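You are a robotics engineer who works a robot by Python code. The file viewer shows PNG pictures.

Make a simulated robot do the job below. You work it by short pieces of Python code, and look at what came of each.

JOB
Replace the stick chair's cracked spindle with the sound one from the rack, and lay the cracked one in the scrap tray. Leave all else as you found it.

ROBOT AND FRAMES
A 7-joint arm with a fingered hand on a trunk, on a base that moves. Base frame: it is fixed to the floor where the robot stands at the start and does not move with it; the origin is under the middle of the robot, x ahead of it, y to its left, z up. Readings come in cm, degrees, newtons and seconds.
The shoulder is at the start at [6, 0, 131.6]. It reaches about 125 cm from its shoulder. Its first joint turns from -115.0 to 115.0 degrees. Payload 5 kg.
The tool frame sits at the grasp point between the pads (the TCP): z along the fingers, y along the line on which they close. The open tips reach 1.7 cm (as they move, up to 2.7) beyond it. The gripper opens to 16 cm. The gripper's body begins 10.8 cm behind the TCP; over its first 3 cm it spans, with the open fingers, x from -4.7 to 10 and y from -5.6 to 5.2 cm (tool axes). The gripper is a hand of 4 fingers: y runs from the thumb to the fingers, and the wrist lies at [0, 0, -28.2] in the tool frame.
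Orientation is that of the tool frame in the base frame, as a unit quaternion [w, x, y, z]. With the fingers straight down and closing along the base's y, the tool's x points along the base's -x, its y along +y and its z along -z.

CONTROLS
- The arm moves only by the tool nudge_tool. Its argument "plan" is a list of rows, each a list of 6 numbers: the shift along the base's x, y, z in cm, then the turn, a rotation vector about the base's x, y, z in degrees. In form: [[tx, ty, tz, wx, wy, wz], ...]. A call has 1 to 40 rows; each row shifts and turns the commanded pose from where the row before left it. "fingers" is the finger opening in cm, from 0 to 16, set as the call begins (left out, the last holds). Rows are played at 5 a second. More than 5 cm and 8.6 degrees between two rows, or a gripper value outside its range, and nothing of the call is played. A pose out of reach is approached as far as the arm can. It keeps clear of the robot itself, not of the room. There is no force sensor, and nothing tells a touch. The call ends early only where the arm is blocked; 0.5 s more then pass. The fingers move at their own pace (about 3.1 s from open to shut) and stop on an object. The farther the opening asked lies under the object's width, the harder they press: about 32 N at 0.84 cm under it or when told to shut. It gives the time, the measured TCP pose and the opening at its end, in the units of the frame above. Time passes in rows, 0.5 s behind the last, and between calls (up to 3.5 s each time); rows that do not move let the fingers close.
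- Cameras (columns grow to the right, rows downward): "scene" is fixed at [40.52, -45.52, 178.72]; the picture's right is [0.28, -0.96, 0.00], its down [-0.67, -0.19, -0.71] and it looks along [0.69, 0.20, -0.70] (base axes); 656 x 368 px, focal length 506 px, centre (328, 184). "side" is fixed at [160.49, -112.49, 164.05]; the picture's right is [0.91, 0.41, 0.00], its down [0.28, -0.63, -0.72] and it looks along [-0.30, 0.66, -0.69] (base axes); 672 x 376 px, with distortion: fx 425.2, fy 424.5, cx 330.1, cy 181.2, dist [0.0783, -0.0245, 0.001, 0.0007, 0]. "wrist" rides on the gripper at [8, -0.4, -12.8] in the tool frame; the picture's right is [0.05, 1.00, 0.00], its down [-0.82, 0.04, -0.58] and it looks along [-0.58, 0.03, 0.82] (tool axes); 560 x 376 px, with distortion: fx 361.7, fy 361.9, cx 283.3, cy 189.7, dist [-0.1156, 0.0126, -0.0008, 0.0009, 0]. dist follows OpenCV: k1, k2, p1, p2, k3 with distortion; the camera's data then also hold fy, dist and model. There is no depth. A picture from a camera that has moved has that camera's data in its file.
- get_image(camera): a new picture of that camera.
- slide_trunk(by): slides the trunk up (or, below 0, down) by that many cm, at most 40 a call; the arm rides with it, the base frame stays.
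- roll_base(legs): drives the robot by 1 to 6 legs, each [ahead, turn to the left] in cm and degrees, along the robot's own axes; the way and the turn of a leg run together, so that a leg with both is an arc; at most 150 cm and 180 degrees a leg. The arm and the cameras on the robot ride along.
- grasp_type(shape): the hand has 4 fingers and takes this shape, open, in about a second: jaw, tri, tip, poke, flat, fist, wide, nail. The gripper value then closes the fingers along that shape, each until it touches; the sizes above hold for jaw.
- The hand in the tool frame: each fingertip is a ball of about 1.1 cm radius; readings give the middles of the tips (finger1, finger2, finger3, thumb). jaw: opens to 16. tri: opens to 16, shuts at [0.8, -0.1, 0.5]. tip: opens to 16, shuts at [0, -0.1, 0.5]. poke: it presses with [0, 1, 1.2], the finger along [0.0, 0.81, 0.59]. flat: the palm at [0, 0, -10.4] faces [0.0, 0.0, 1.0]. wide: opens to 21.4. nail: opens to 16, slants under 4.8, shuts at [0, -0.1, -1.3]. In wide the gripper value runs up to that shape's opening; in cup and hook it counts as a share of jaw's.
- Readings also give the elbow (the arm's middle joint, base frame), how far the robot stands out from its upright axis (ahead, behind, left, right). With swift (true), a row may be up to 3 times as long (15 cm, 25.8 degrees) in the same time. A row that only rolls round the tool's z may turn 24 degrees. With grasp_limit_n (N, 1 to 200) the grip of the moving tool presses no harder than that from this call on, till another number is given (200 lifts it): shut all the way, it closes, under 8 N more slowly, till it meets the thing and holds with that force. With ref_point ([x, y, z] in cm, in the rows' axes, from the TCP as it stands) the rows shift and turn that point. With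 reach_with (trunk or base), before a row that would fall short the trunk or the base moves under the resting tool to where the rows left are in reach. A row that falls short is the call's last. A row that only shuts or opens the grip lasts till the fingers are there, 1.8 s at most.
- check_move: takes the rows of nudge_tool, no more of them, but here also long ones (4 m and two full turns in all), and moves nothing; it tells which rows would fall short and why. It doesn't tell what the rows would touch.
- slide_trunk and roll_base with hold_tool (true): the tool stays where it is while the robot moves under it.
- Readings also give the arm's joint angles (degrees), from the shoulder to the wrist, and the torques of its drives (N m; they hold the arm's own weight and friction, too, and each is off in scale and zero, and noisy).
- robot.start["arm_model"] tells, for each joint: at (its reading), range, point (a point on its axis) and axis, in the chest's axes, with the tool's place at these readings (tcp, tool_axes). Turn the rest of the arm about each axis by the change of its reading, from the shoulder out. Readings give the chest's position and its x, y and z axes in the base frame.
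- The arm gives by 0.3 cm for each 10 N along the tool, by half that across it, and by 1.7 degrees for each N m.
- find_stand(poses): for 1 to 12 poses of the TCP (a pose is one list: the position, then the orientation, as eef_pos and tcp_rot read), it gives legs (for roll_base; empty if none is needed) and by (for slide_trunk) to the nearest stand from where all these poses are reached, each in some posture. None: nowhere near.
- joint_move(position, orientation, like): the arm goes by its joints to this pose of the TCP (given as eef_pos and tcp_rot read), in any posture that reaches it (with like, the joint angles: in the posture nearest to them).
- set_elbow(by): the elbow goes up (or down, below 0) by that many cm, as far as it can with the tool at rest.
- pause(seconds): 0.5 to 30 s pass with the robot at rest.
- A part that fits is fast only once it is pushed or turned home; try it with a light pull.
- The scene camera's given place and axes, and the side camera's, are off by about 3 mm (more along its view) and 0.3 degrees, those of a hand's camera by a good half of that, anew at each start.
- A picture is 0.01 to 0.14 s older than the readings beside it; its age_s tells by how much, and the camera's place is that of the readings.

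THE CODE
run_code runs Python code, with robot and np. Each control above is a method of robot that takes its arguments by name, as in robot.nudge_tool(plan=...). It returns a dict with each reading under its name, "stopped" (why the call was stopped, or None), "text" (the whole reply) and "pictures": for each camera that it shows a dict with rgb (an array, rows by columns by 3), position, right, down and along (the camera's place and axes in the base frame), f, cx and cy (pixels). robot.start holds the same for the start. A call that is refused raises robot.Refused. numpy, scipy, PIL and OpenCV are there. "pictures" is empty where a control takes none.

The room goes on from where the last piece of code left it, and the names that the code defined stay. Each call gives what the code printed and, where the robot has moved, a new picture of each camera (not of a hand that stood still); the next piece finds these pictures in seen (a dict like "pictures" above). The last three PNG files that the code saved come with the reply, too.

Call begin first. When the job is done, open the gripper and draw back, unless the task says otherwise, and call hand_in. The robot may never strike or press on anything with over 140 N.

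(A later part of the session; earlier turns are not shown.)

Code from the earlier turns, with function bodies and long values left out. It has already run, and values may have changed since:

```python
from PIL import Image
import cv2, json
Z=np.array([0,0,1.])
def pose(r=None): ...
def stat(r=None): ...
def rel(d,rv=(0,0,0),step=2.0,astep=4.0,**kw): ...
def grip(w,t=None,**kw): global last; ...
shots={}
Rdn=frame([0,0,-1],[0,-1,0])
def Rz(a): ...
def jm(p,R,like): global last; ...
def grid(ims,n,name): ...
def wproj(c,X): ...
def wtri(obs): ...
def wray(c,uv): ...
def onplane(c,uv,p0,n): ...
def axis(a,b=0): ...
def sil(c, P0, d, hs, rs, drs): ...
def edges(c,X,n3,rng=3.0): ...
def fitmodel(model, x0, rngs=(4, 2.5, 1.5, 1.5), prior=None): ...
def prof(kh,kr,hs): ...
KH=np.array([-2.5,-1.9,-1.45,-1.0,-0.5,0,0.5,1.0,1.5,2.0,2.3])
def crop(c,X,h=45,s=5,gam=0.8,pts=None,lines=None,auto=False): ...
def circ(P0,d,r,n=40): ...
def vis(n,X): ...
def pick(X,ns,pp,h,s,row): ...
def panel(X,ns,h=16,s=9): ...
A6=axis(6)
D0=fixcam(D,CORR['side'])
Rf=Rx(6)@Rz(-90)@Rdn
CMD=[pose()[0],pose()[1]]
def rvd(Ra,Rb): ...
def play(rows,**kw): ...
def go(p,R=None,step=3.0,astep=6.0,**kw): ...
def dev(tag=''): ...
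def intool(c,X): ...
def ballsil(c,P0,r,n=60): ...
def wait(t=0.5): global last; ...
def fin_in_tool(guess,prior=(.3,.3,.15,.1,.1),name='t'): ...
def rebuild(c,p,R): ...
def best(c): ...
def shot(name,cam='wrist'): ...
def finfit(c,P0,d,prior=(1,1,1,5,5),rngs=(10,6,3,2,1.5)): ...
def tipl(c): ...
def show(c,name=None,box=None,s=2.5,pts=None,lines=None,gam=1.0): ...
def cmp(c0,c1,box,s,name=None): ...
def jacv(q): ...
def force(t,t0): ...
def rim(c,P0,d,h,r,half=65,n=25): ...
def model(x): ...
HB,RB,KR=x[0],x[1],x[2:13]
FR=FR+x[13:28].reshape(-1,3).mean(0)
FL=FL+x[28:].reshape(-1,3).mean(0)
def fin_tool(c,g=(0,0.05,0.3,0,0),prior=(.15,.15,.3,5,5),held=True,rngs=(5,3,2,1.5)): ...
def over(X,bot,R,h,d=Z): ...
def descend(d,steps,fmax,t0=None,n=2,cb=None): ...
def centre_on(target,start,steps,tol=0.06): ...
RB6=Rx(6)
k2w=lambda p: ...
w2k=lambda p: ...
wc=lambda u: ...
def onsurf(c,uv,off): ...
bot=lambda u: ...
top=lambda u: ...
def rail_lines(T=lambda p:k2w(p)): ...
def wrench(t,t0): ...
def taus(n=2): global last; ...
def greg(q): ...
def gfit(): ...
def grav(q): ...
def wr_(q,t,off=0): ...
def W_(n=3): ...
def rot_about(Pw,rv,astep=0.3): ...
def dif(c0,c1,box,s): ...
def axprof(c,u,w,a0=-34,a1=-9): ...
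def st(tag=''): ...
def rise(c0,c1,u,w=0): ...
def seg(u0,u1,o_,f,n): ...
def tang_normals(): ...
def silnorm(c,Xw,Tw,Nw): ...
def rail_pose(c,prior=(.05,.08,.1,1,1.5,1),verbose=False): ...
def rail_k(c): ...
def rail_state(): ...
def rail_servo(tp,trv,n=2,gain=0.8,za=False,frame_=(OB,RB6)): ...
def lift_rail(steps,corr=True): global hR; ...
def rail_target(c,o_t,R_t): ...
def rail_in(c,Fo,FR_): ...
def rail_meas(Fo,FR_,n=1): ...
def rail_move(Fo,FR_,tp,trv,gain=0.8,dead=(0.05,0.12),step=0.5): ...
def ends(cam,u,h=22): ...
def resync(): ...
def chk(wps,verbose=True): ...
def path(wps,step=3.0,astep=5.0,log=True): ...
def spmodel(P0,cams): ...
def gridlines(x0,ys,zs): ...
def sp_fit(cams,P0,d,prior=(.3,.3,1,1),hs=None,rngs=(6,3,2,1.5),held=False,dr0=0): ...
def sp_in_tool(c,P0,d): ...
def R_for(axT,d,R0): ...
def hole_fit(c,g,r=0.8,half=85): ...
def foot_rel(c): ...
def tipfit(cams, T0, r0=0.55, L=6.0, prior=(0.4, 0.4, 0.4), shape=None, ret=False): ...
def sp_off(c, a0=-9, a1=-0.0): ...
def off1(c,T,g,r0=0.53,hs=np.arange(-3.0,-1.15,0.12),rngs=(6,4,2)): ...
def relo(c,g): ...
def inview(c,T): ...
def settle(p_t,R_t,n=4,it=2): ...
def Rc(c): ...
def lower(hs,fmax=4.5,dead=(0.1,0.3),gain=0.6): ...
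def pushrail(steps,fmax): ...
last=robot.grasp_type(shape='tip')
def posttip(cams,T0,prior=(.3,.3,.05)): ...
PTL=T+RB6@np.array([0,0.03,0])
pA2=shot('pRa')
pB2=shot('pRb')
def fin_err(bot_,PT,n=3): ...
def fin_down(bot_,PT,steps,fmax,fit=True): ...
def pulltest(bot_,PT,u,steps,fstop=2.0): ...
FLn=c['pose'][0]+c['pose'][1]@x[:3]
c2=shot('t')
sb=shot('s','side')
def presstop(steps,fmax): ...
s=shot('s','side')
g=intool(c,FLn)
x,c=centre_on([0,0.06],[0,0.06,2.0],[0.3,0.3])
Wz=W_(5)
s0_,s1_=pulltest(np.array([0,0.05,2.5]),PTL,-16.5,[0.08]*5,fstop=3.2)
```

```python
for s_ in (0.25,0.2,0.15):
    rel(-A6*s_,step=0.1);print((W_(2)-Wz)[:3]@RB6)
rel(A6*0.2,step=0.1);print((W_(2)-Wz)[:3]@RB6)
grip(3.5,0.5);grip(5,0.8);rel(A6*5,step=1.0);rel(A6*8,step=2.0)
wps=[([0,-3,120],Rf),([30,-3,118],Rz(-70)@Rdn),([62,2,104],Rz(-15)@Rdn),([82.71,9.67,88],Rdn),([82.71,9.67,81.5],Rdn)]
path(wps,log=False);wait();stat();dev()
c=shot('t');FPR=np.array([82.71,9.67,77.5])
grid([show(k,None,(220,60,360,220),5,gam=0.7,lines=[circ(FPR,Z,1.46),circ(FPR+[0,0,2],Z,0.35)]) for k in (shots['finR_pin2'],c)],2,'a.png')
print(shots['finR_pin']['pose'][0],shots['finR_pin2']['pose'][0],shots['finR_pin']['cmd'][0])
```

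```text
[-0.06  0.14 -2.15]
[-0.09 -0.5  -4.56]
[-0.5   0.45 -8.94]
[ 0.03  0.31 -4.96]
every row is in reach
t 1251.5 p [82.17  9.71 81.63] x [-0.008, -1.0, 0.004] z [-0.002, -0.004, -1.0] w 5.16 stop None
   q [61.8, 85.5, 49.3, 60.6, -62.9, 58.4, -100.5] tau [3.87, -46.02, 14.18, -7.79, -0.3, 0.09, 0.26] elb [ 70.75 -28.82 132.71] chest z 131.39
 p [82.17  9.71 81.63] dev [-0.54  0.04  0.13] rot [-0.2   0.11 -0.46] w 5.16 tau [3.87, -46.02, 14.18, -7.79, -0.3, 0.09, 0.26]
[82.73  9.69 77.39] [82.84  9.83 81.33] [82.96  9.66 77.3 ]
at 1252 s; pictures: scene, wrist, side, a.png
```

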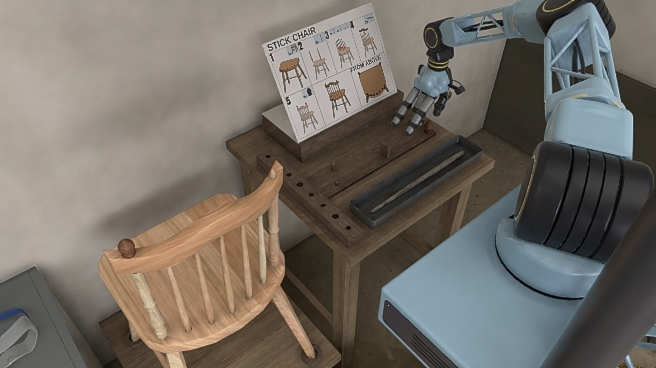

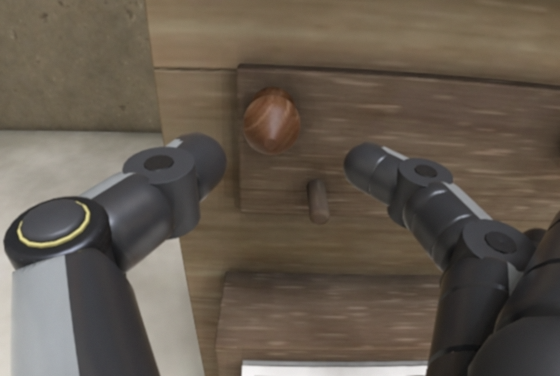

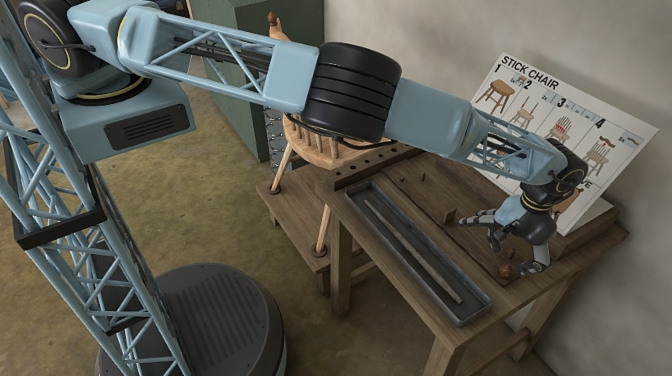

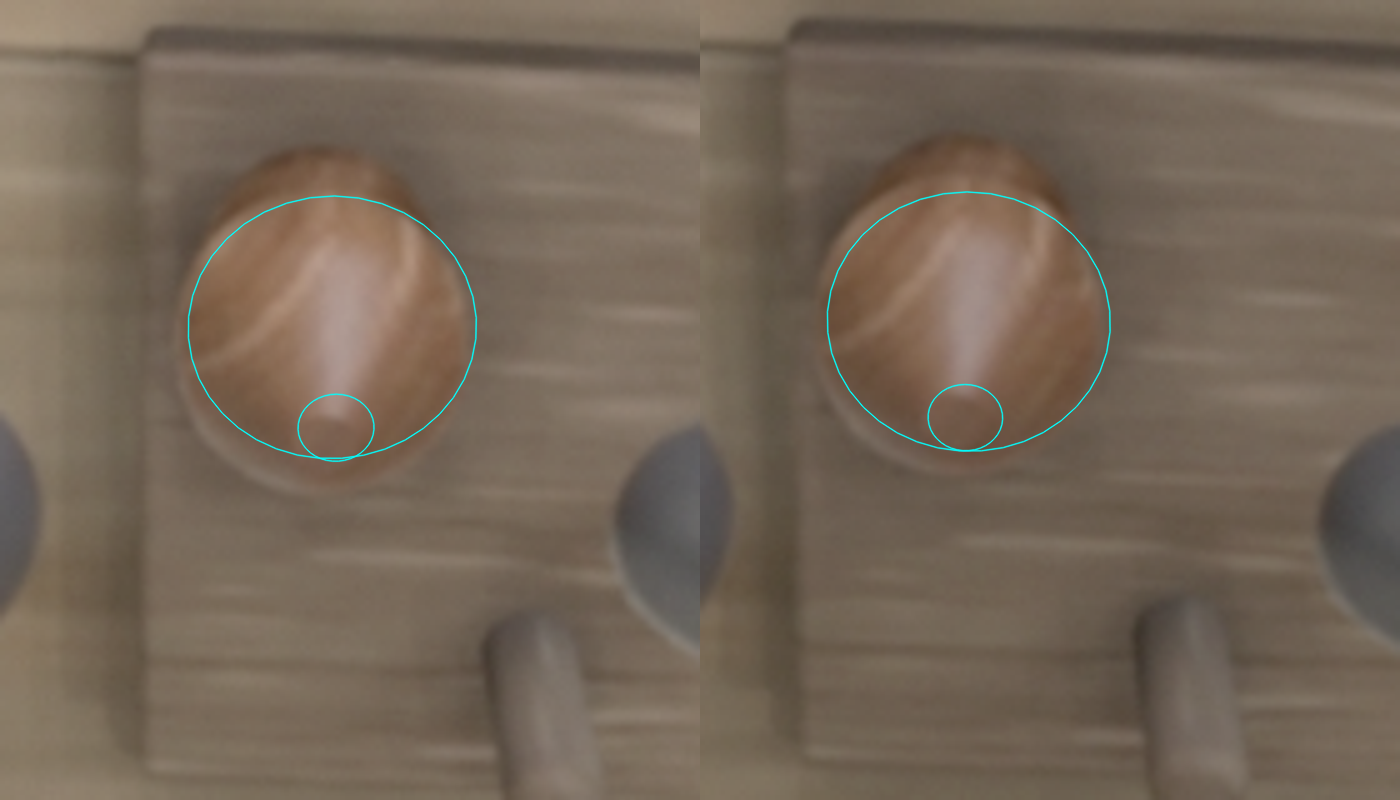

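```python
rel([0.64,-0.04,0],[0.2,-0.1,0.4],step=0.3);rel([0,0,-2.4],step=0.8);rel([0,0,-1.5],step=0.4);wait();dev()
c=shot('t');x,b_,d=fin_tool(c,(*intool(c,[82.77,9.66,77.45]),0,0),prior=(.15,.15,.1,.3,.3),held=False,rngs=(4,2,1.5));print(c['pose'][0]+c['pose'][1]@x[:3])
grid([show(k,None,(220,80,360,230),5,gam=0.7,pts=k.get('sil')) for k in (shots['finR_pin'],c)],2,'a.png')
```

```text
p [82.77  9.7  77.72] dev [-0.58  0.07  0.12] rot [-0.1  -0.21 -0.3 ] w 5.16 tau [3.7, -45.9, 13.84, -7.81, -0.26, 0.09, 0.27]
  finial in tool [ 0.22  0.03 -0.04  0.52  0.03] sd [0.02 0.01 0.04 0.33 0.22] bottom [0.2  0.03 2.21] fit 0.21 89
[82.82  9.5  77.79]
at 1255 s; pictures: scene, wrist, side, a.png
```

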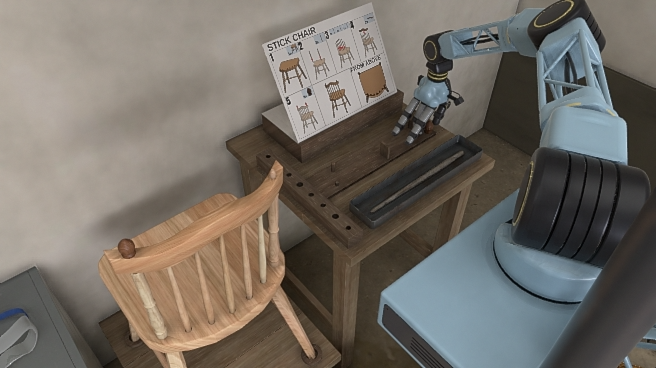

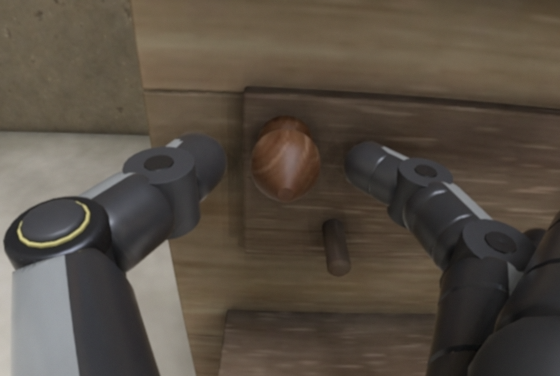

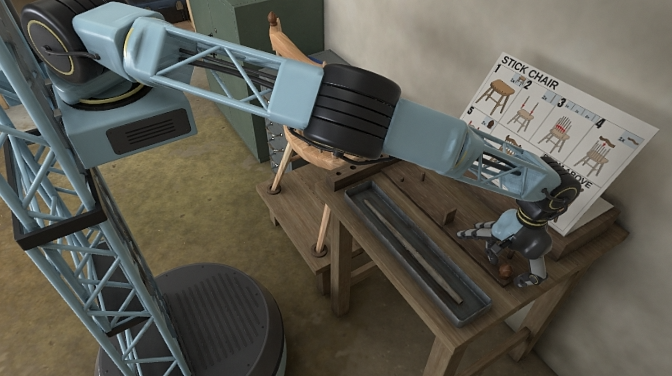

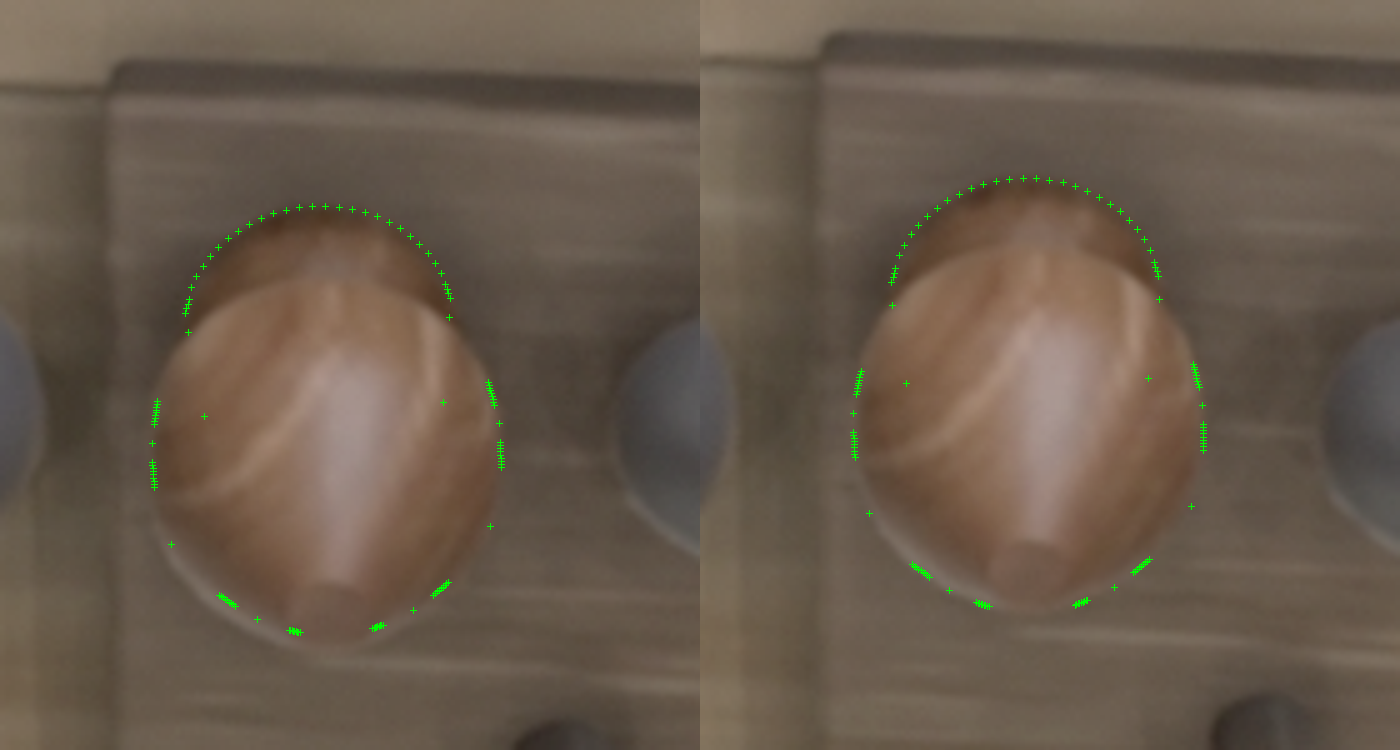

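```python
rel([0,-0.08,0.03],step=0.1);t0=taus(3)
grip(0,1.8,grasp_limit_n=25);dev('closed')
for s_ in (0.4,0.5,0.6):
    rel([0,0,s_],step=0.2);print(force(taus(2),t0),last['width'])
rel([0,0,6],step=1.2);wait();c2=shot('t');fin_tool(c2,(0,0.03,0.15,0,0),prior=(.08,.1,.05,5,5))
assert last['width']>2.2
T,sd,md,n=posttip([pA2,pB2],k2w([16.6,0.0,1.9]),prior=(.3,.3,.001));print('post',w2k(T),sd,md,n);PTR=T
botR=np.array([0.1,0.02,2.3])
wps=[([62,2,104],Rz(-15)@Rdn),([34,-3,116],Rz(-70)@Rdn),(over(PTR,botR,Rf,8,A6),Rf)]
path(wps,log=False);go(over(PTR,botR,Rf,4.5,A6),Rf,step=1.2);wait();dev();stat()
c=shot('fRb');x,b_,d=fin_tool(c,(0,0.03,0.15,0,0),prior=(.08,.1,.05,5,5))
s=shot('s','side');k=shot('k','scene');p,R=c['pose'];print('post in tool',intool(c,PTR))
LL=[circ(p+R@b_,R@d,1.25),circ(PTR,A6,0.33),circ(PTR-A6*1.85,A6,0.72)]
grid([show(c,None,(220,60,350,220),4,lines=LL,gam=0.8),crop(k,PTR+A6*2,26,12.3,lines=LL)[0][:,60:580][:639].repeat(1,0) if False else cv2.resize(crop(k,PTR+A6*2,26,10,lines=LL)[0],(640,640)),cv2.resize(crop(s,PTR+A6*2,26,10,lines=LL)[0],(640,640))],3,'a.png') if False else Image.fromarray(np.hstack([show(c,None,(220,60,350,220),4,lines=LL,gam=0.8),cv2.resize(crop(k,PTR+A6*2,26,10,lines=LL)[0],(640,640)),cv2.resize(crop(s,PTR+A6*2,26,10,lines=LL)[0],(640,640))])).save('a.png')
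```

```text
closed p [82.77  9.74 77.73] dev [-0.58  0.19  0.1 ] rot [-0.15 -0.06 -0.3 ] w 2.62 tau [3.9, -46.33, 13.76, -8.71, -0.43, -0.02, 0.28]
[ 0.48  0.32 -0.12] 2.55
[ 0.56  0.34 -0.31] 2.56
[ 0.09  0.13 -0.25] 2.56
  finial in tool [-0.06 -0.08  0.26  1.07 -2.36] sd [0.04 0.   0.06 0.53 0.26] bottom [-0.1   0.01  2.5 ] fit 0.08 65
post [16.46 -0.06  1.9 ] [0.01 0.01 0.  ] 0.4228279708374043 50
every row is in reach
 p [ 15.82  -0.63 111.8 ] dev [-0.54  0.47  0.2 ] rot [-0.12 -0.   -0.  ] w 2.6 tau [3.23, -24.76, 7.24, -10.67, -0.43, -0.2, 0.25]
t 1278.1 p [ 15.82  -0.63 111.8 ] x [-1.0, 0.0, -0.0] z [0.0, 0.102, -0.995] w 2.6 stop None
   q [23.8, 29.6, 45.2, 122.6, -39.6, 36.3, 48.8] tau [3.23, -24.76, 7.24, -10.67, -0.43, -0.2, 0.25] elb [ 36.65 -28.87 172.48] chest z 130.7
  finial in tool [-0.13  0.02  0.18 -1.16  1.14] sd [0.02 0.01 0.03 0.36 0.2 ] bottom [-0.08 -0.02  2.43] fit 0.18 87
post in tool [-0.49 -0.37  6.95]
at 1278 s; pictures: scene, wrist, side, a.png
```

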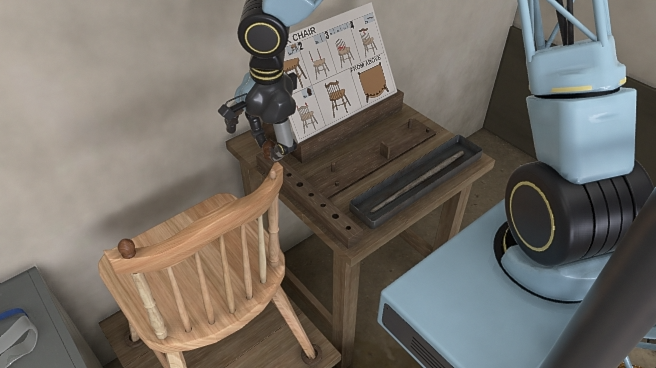

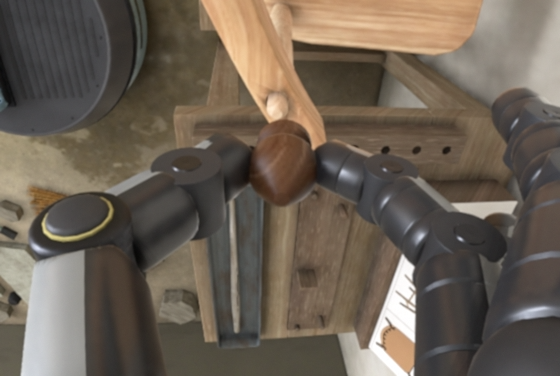

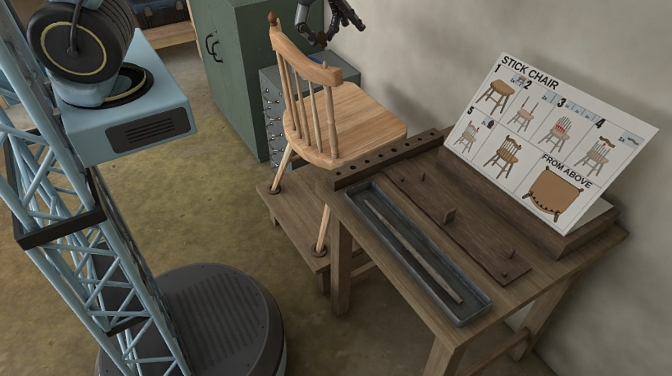

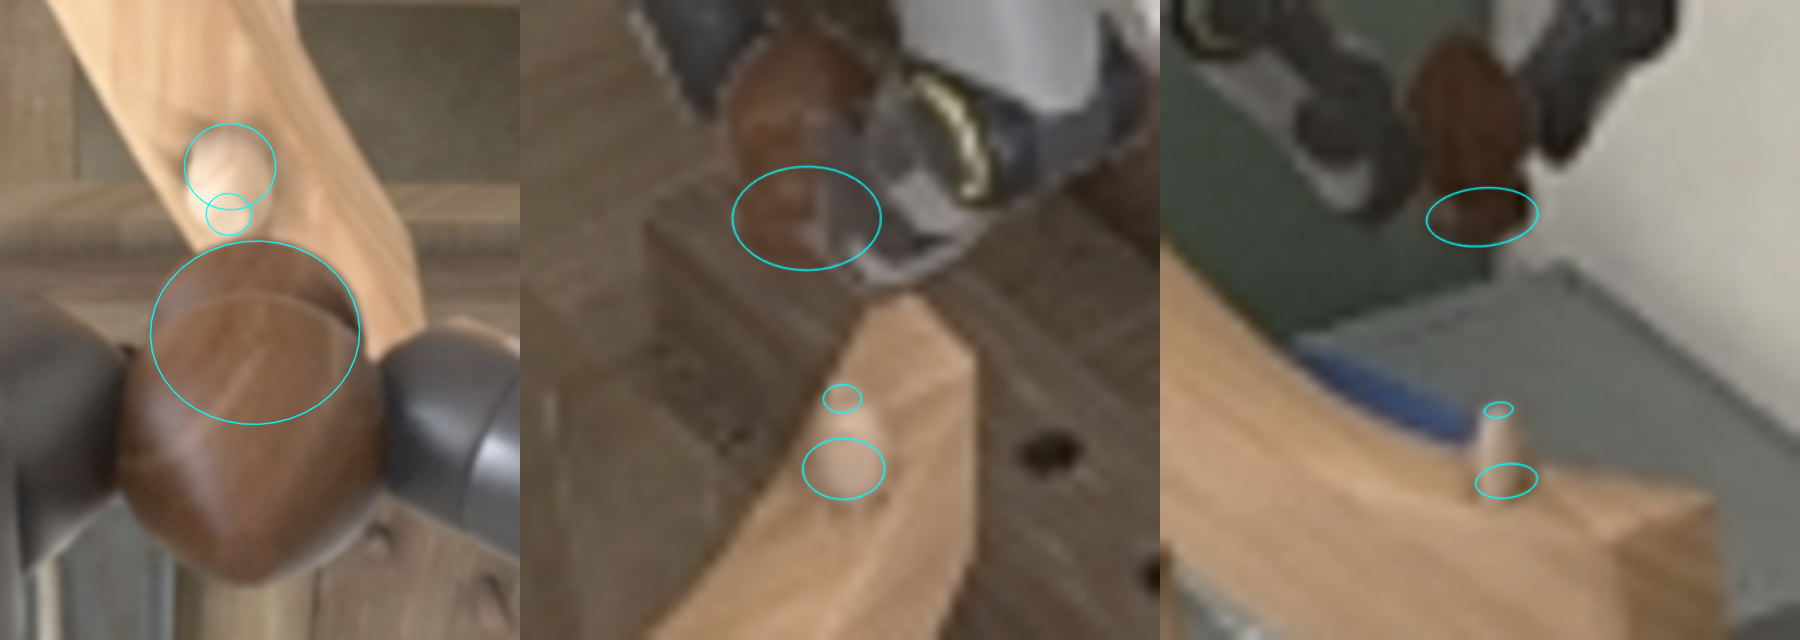

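```python
botR=np.array([-0.06,-0.02,2.42]);PTR=k2w([16.52,-0.06,1.9])
e=fin_err(botR,PTR,4);print(e);rel(RB6@(np.array([0,0,0.6])-e),[0.12,0,0],step=0.5)
e=fin_err(botR,PTR,4);print(e);rel(RB6@(np.array([0,0,0.3])-e),step=0.15);print(fin_err(botR,PTR,4))
Wz=W_(4)
ok=fin_down(botR,PTR,[0.3,0.25,0.25,0.25,0.25],3.0)
c=shots['t'];s=shot('s','side');k=shot('k','scene')
Image.fromarray(np.hstack([show(c,None,(220,60,350,220),4,gam=0.8),cv2.resize(crop(k,PTR+A6*1,26,10)[0],(640,640)),cv2.resize(crop(s,PTR+A6*1,20,13)[0],(640,640))])).save('a.png')
```

```text
[-0.44  0.44  4.53]
[-0.07 -0.18  0.61]
[-0.03  0.06  0.34]
0.3 F [-0.23 -0.19  0.61] rel tip [0.14 0.04 0.09] w 2.6
  finial in tool [-0.36 -0.05  0.57 -2.86 -1.37] sd [0.02 0.01 0.03 0.3  0.28] bottom [-0.24  0.    2.82] fit 0.1 69
0.25 F [-0.5   0.66 -0.18] rel tip [-0.05 -0.09 -0.26] w 2.6
  finial in tool [-0.09 -0.06  0.23  0.42 -1.4 ] sd [0.05 0.01 0.07 0.67 0.28] bottom [-0.11 -0.01  2.49] fit 0.21 69
0.25 F [ 0.02 -0.34  0.31] rel tip [ 0.01 -0.04 -0.58] w 2.6
  finial in tool [-0.44 -0.05  0.69 -4.88 -1.33] sd [0.03 0.01 0.05 0.44 0.25] bottom [-0.25 -0.    2.93] fit 0.23 80
0.25 F [-0.2  -0.05 -0.12] rel tip [ 0.07  0.09 -0.77] w 2.6
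  finial in tool [-0.44 -0.05  0.68 -4.66 -1.43] sd [0.03 0.01 0.05 0.42 0.26] bottom [-0.25  0.01  2.93] fit 0.21 77
0.25 F [-0.01  0.3   0.5 ] rel tip [ 0.05  0.14 -0.91] w 2.6
  finial in tool [-0.39 -0.04  0.65 -3.25 -0.84] sd [0.02 0.   0.03 0.33 0.25] bottom [-0.26 -0.    2.89] fit 0.12 72
at 1296 s; pictures: scene, wrist, side, a.png
```

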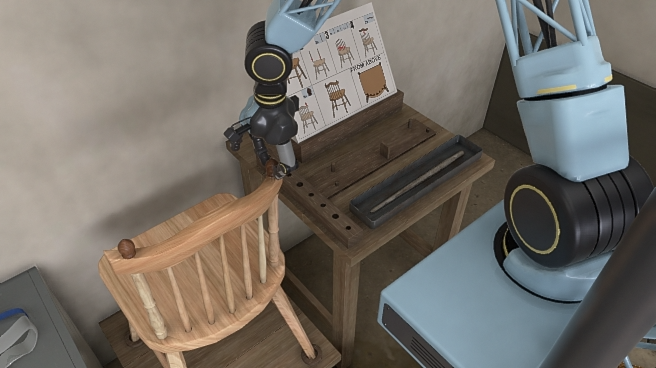

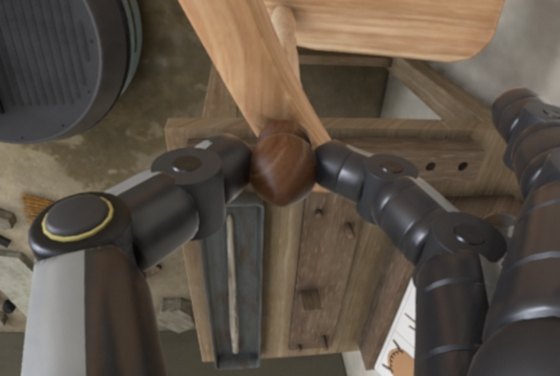

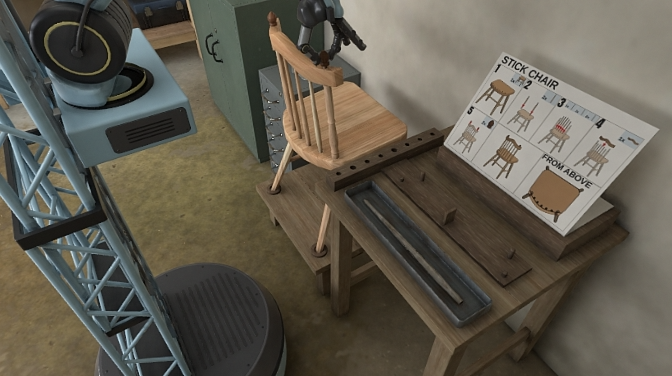

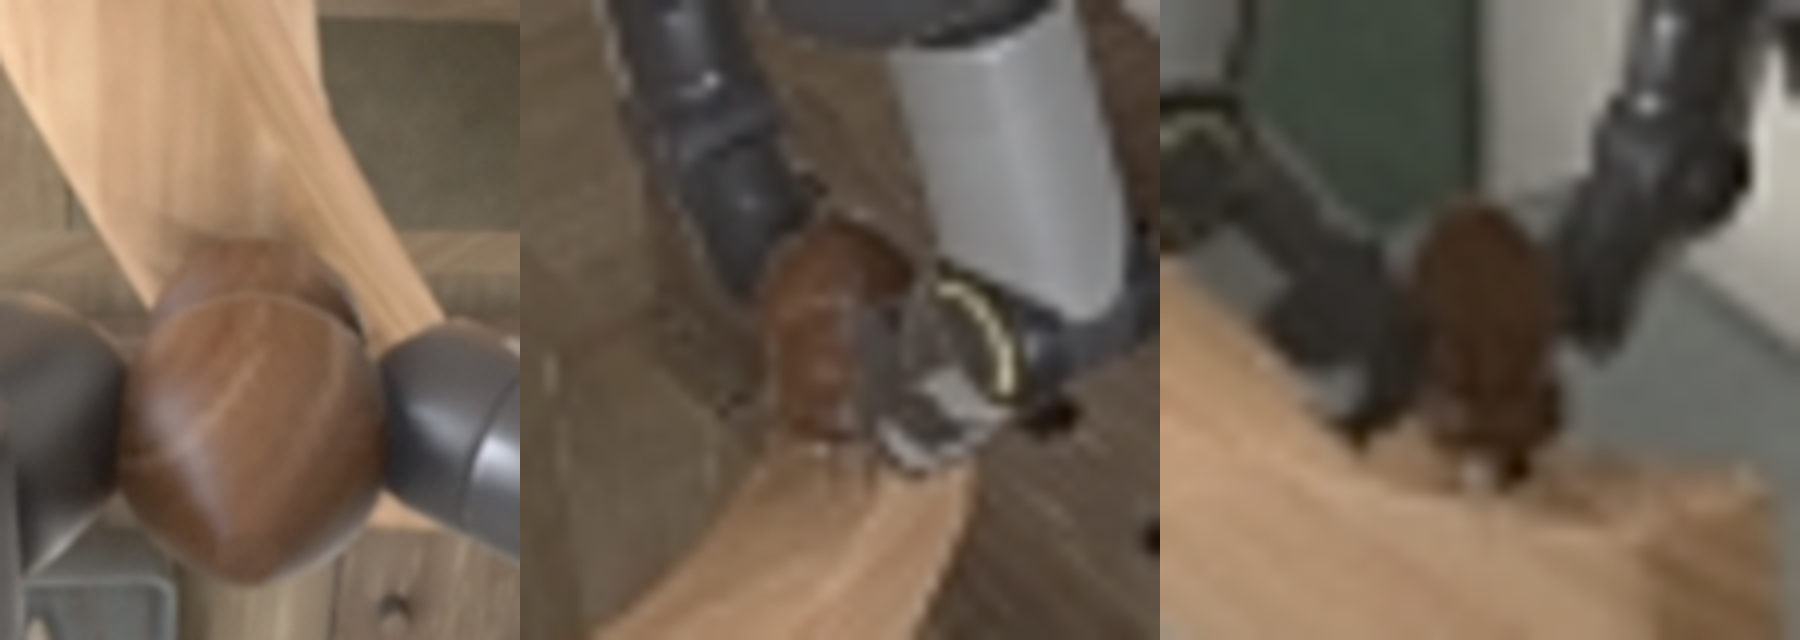

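```python
ok=fin_down(botR,PTR,[0.25,0.25,0.2,0.15,0.15,0.12,0.12,0.12,0.12,0.12,0.12,0.12],8.0,fit=False)
c=shot('t');s=shot('s','side');k=shot('k','scene')
Image.fromarray(np.hstack([show(c,None,(220,60,350,220),4,gam=0.8),cv2.resize(crop(D0,PTR,20,13)[0],(640,640)),cv2.resize(crop(s,PTR,20,13)[0],(640,640))])).save('a.png')
```

```text
0.25 F [-0.17 -0.17  0.09] rel tip [-0.   -0.   -1.15] w 2.6
0.25 F [-0.32  0.3  -0.04] rel tip [ 0.04 -0.01 -1.5 ] w 2.6
0.2 F [-0.35 -0.26 -0.13] rel tip [-0.05  0.   -1.63] w 2.6
0.15 F [-0.1   0.17  0.49] rel tip [-0.13  0.13 -1.73] w 2.6
0.15 F [-0.04 -0.35  0.91] rel tip [-0.04  0.02 -2.  ] w 2.59
0.12 F [-0.62  0.18 -2.44] rel tip [-0.04  0.04 -1.98] w 2.58
0.12 F [-0.77 -0.33 -4.61] rel tip [-0.05  0.04 -2.  ] w 2.59
0.12 F [-1.12 -0.08 -8.11] rel tip [-0.13 -0.04 -2.01] w 2.59
at 1310 s; pictures: scene, wrist, side, a.png
```

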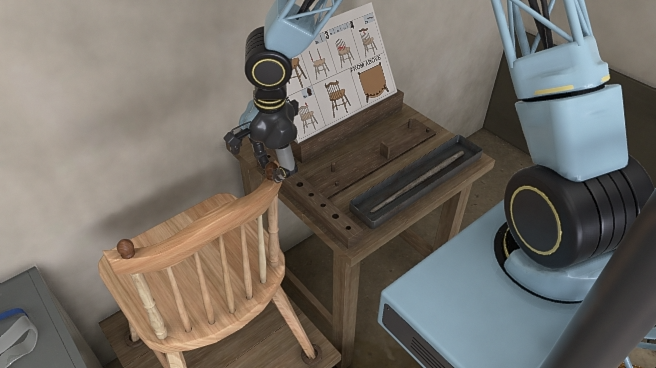

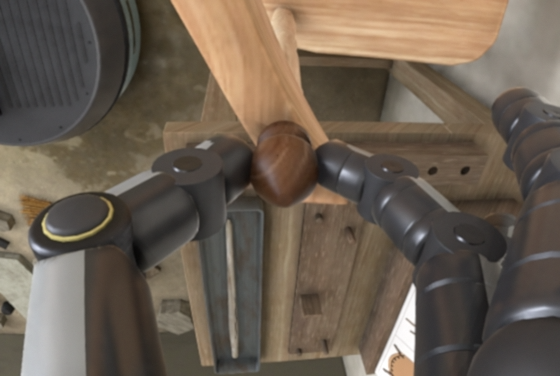

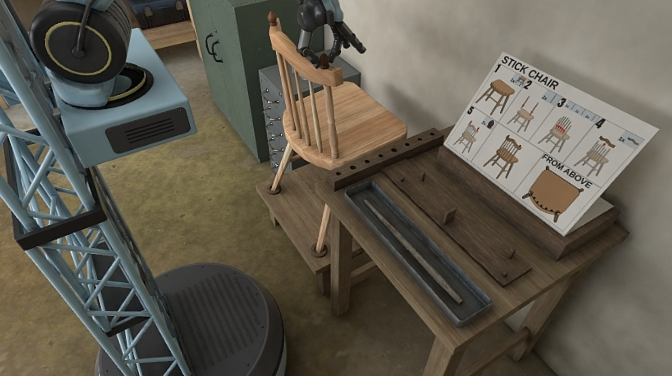

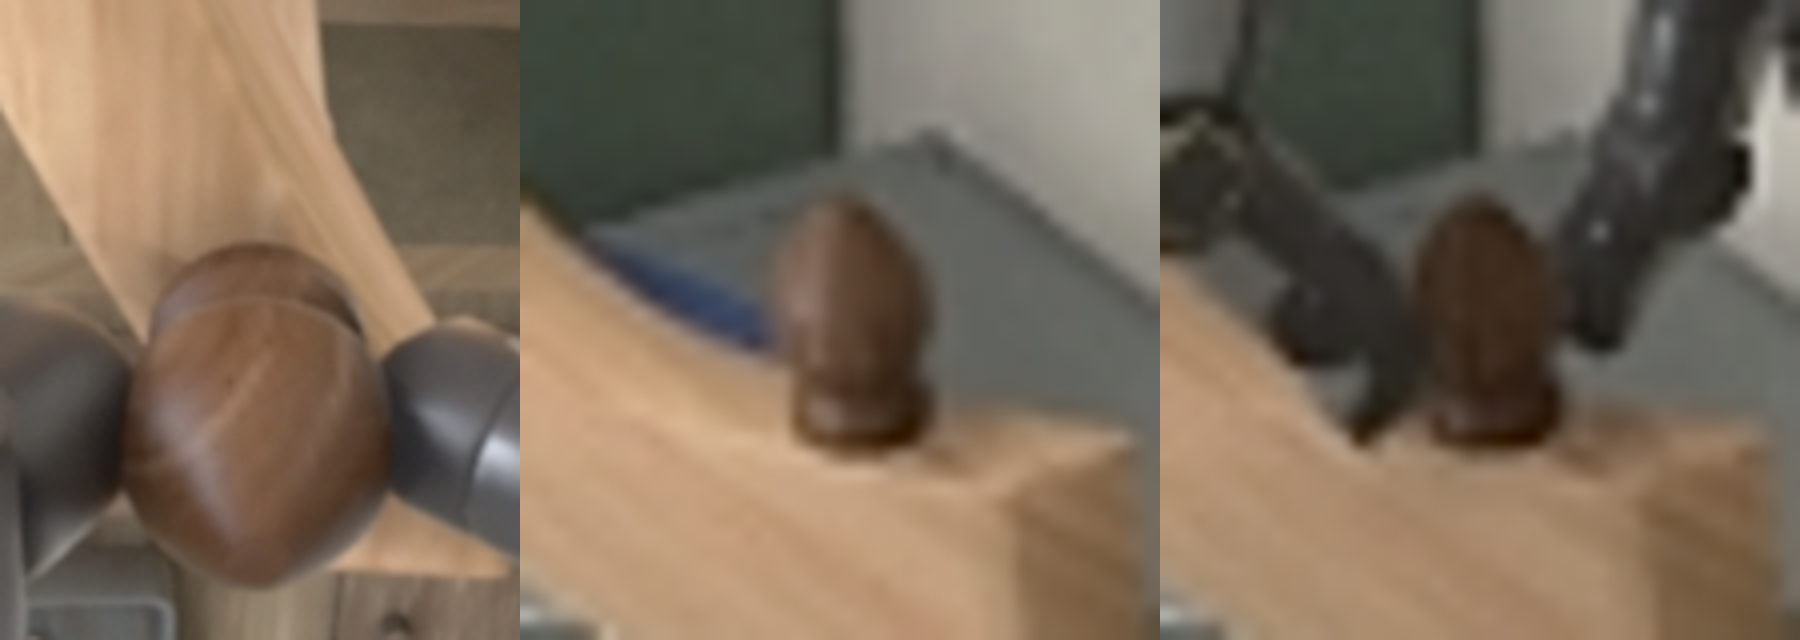

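```python
rel(A6*0.3+RB6@np.array([0.08,0,0]),step=0.1);print((W_(2)-Wz)[:3]@RB6)
grip(3.4,0.5);grip(5,0.8)
wait();c=shot('fR_seated');x,b_,d=fin_tool(c,(*intool(c,FR),0,0),prior=(.2,.2,.1,1,1),held=False,rngs=(6,4,2,1.5));FRn=c['pose'][0]+c['pose'][1]@x[:3];print(w2k(FRn),w2k(FR))
rel(A6*4.3,step=0.8);grip(0,2.0,grasp_limit_n=200)
c2=shot('t');g=intool(c2,FR);x2,b_,d=fin_tool(c2,(*g,0,0),prior=(.2,.2,.03,.3,.3),held=False,rngs=(5,3,2,1.5));print(g)
grid([show(c,None,(220,60,350,220),4,gam=0.8,pts=c['sil']),show(c2,None,(220,60,350,220),4,gam=0.8,pts=c2['sil'])],2,'a.png')
```

```text
[-0.07  0.71 -2.48]
  finial in tool [-0.03 -0.1  -0.16  0.37 -0.53] sd [0.02 0.   0.02 0.27 0.19] bottom [-0.05 -0.08  2.09] fit 0.15 103
[16.4  -0.13  2.4 ] [16.46 -0.01  2.19]
  finial in tool [-0.23 -0.07  4.29 -3.68 -0.21] sd [0.03 0.   0.03 0.92 0.2 ] bottom [-0.09 -0.06  6.54] fit 0.1 75
[-0.01  0.07  4.31]
at 1323 s; pictures: scene, wrist, side, a.png
```

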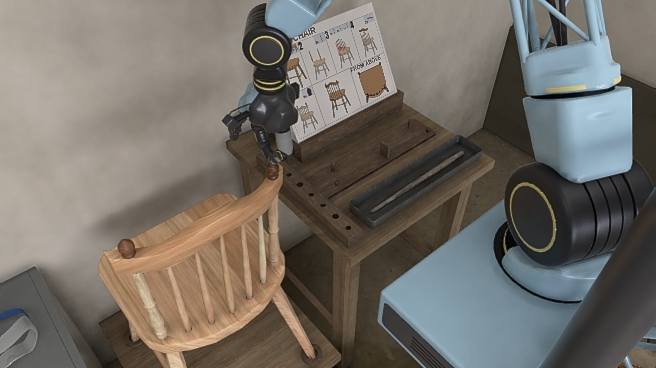

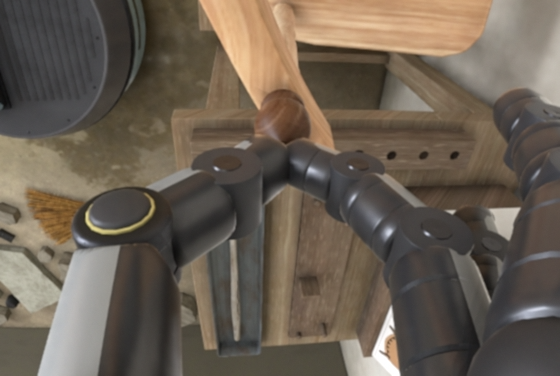

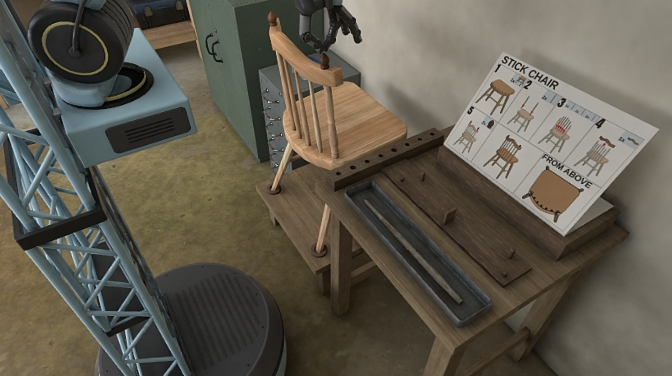

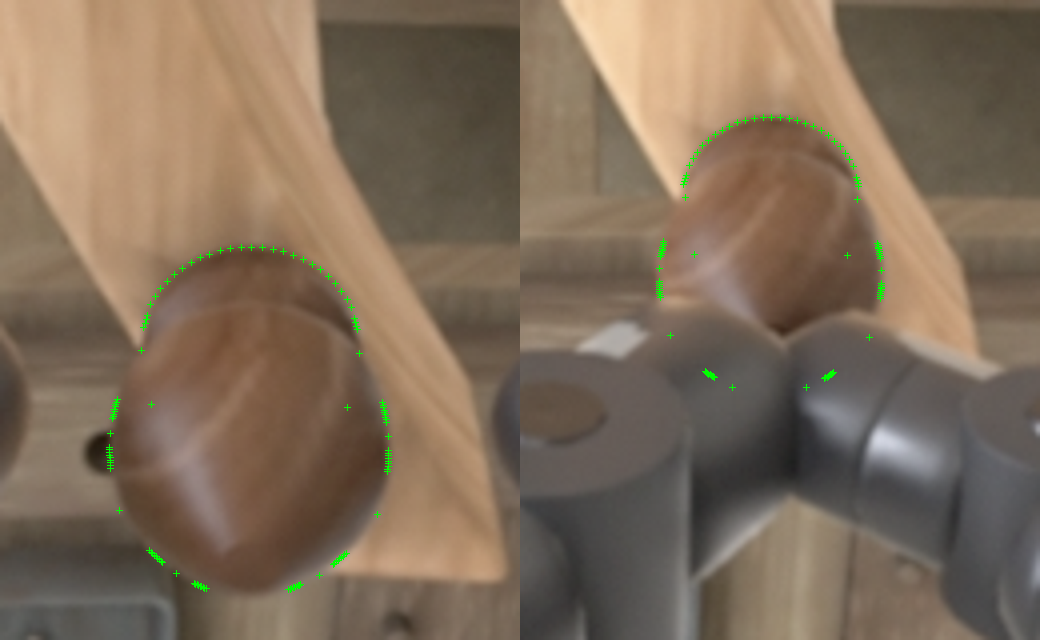

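```python
rel(CMD[1]@np.array([-0.1,-0.12,0.45]),step=0.12);wait()
sb=shot('s','side');Wz=W_(4)
presstop([0.2,0.15,0.15,0.15,0.15,0.15,0.15,0.15,0.15,0.15,0.15,0.15,0.15],19)
s=shot('s','side');cmp(sb,s,(300,35,350,95),10,'a.png')
rel(A6*1.3,step=0.2);rel(A6*1.0,step=0.5);grip(5,1.3,grasp_limit_n=25)
wait();c=shot('t');g=intool(c,FRn);rel(CMD[1]@(g-[0,0.06,2.0]),step=0.6)
x,c=centre_on([0,0.06],[0,0.06,2.0],[0.3,0.3]);dev();print(w2k(c['pose'][0]+c['pose'][1]@x[:3]))
show(c,'b.png',(200,60,380,230),4,gam=0.8,pts=c['sil']);
```

```text
0.2 F [ 0.56 -0.77  0.37] tcp [16.56 -0.16  5.87] w 0.01 [0.09, 0.73, 0.68] [0.05, -1.06, 0.44]
0.15 F [ 0.2  -0.1  -1.16] tcp [16.56 -0.17  5.78] w 0.01 [0.09, 0.73, 0.68] [0.05, -1.06, 0.44]
0.15 F [-0.06 -0.04 -2.22] tcp [16.5  -0.09  5.6 ] w 0.01 [-0.02, 0.53, 0.57] [-0.01, -0.97, 0.43]
0.15 F [-0.26 -0.17 -4.08] tcp [16.47 -0.08  5.58] w 0.01 [-0.02, 0.53, 0.57] [-0.01, -0.97, 0.43]
0.15 F [ 0.47 -0.12 -6.17] tcp [16.5  -0.11  5.56] w 0.01 [-0.02, 0.53, 0.57] [-0.01, -1.02, 0.23]
0.15 F [ -0.94   0.29 -12.55] tcp [16.4  -0.05  5.56] w 0.01 [-0.02, 0.53, 0.57] [0.0, -0.94, 0.27]
0.15 F [  0.11  -0.36 -14.24] tcp [16.5   0.01  5.5 ] w 0.01 [-0.01, 0.65, 0.58] [0.0, -0.94, 0.27]
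0.15 F [  0.02  -0.15 -17.17] tcp [16.46 -0.01  5.5 ] w 0.01 [-0.01, 0.65, 0.58] [0.04, -0.8, 0.13]
0.15 F [  0.37   0.25 -19.11] tcp [16.52 -0.02  5.48] w 0.01 [-0.01, 0.65, 0.58] [0.04, -0.8, 0.13]
  finial in tool [-0.21 -0.06  2.16 -0.82 -0.14] sd [0.02 0.   0.03 0.38 0.18] bottom [-0.17 -0.06  4.41] fit 0.17 100
  finial in tool [ 0.15  0.05  0.12  1.53 -0.3 ] sd [0.02 0.   0.03 0.24 0.19] bottom [0.09 0.07 2.38] fit 0.2 107
  finial in tool [-0.1   0.05  0.32  0.13 -0.61] sd [0.02 0.   0.03 0.34 0.21] bottom [-0.1   0.08  2.58] fit 0.19 105
 p [ 16.28  -0.6  105.59] dev [-0.72  0.32  0.11] rot [-0.14  0.03 -0.  ] w 4.95 tau [3.76, -27.13, 6.73, -9.73, -0.52, -0.18, 0.26]
[16.51 -0.21  2.37]
at 1352 s; pictures: scene, wrist, side, a.png, b.png
```

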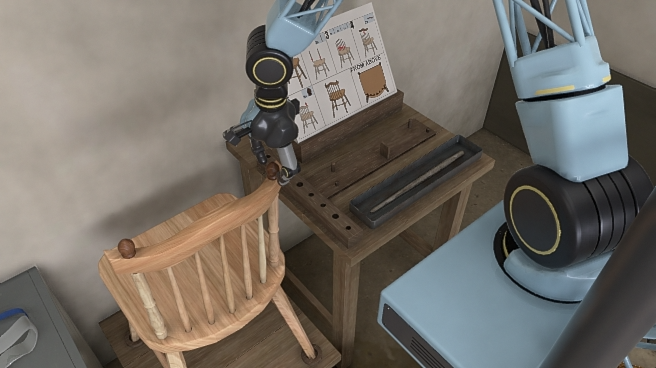

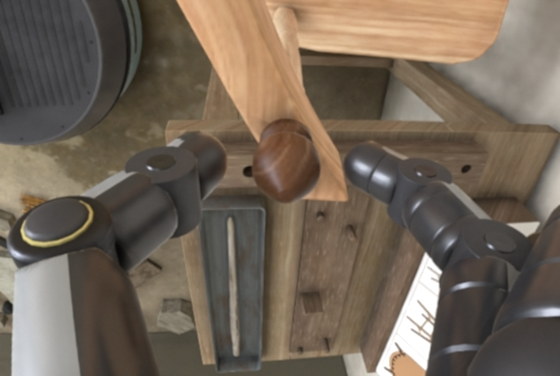

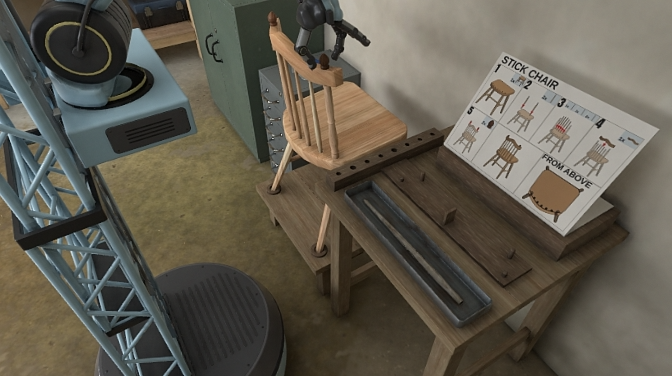

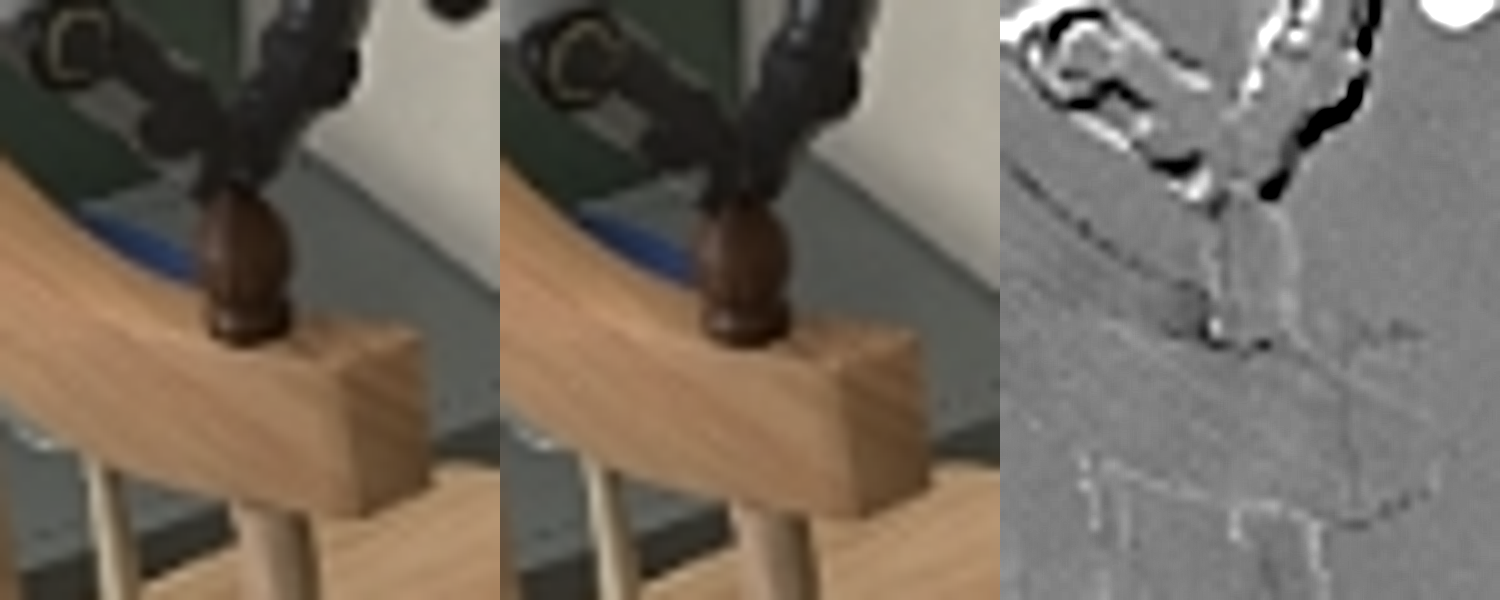

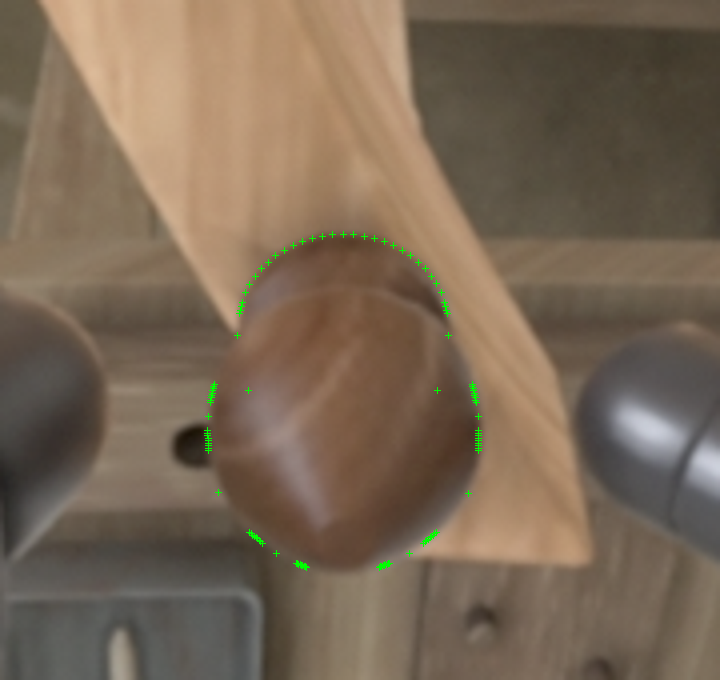

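```python
rel(CMD[1]@np.array([-0.06,0,0]),step=0.1)
Wz=W_(5);grip(0,1.6,grasp_limit_n=25);Fc=(W_(3)-Wz)[:3]@RB6;print('closed',Fc)
s0_,s1_=pulltest(np.array([0,0.05,2.5]),PTR,16.5,[0.05]*6,fstop=2.8)
cmp(s0_,s1_,(300,35,350,95),10,'a.png');
```

```text
closed [0.66 0.26 4.69]
0.05 F [0.83 0.06 4.99] rel tip [ 0.05 -0.12 -1.59] post rise (0.0, 0.95)
at 1363 s; pictures: scene, wrist, side, a.png
```

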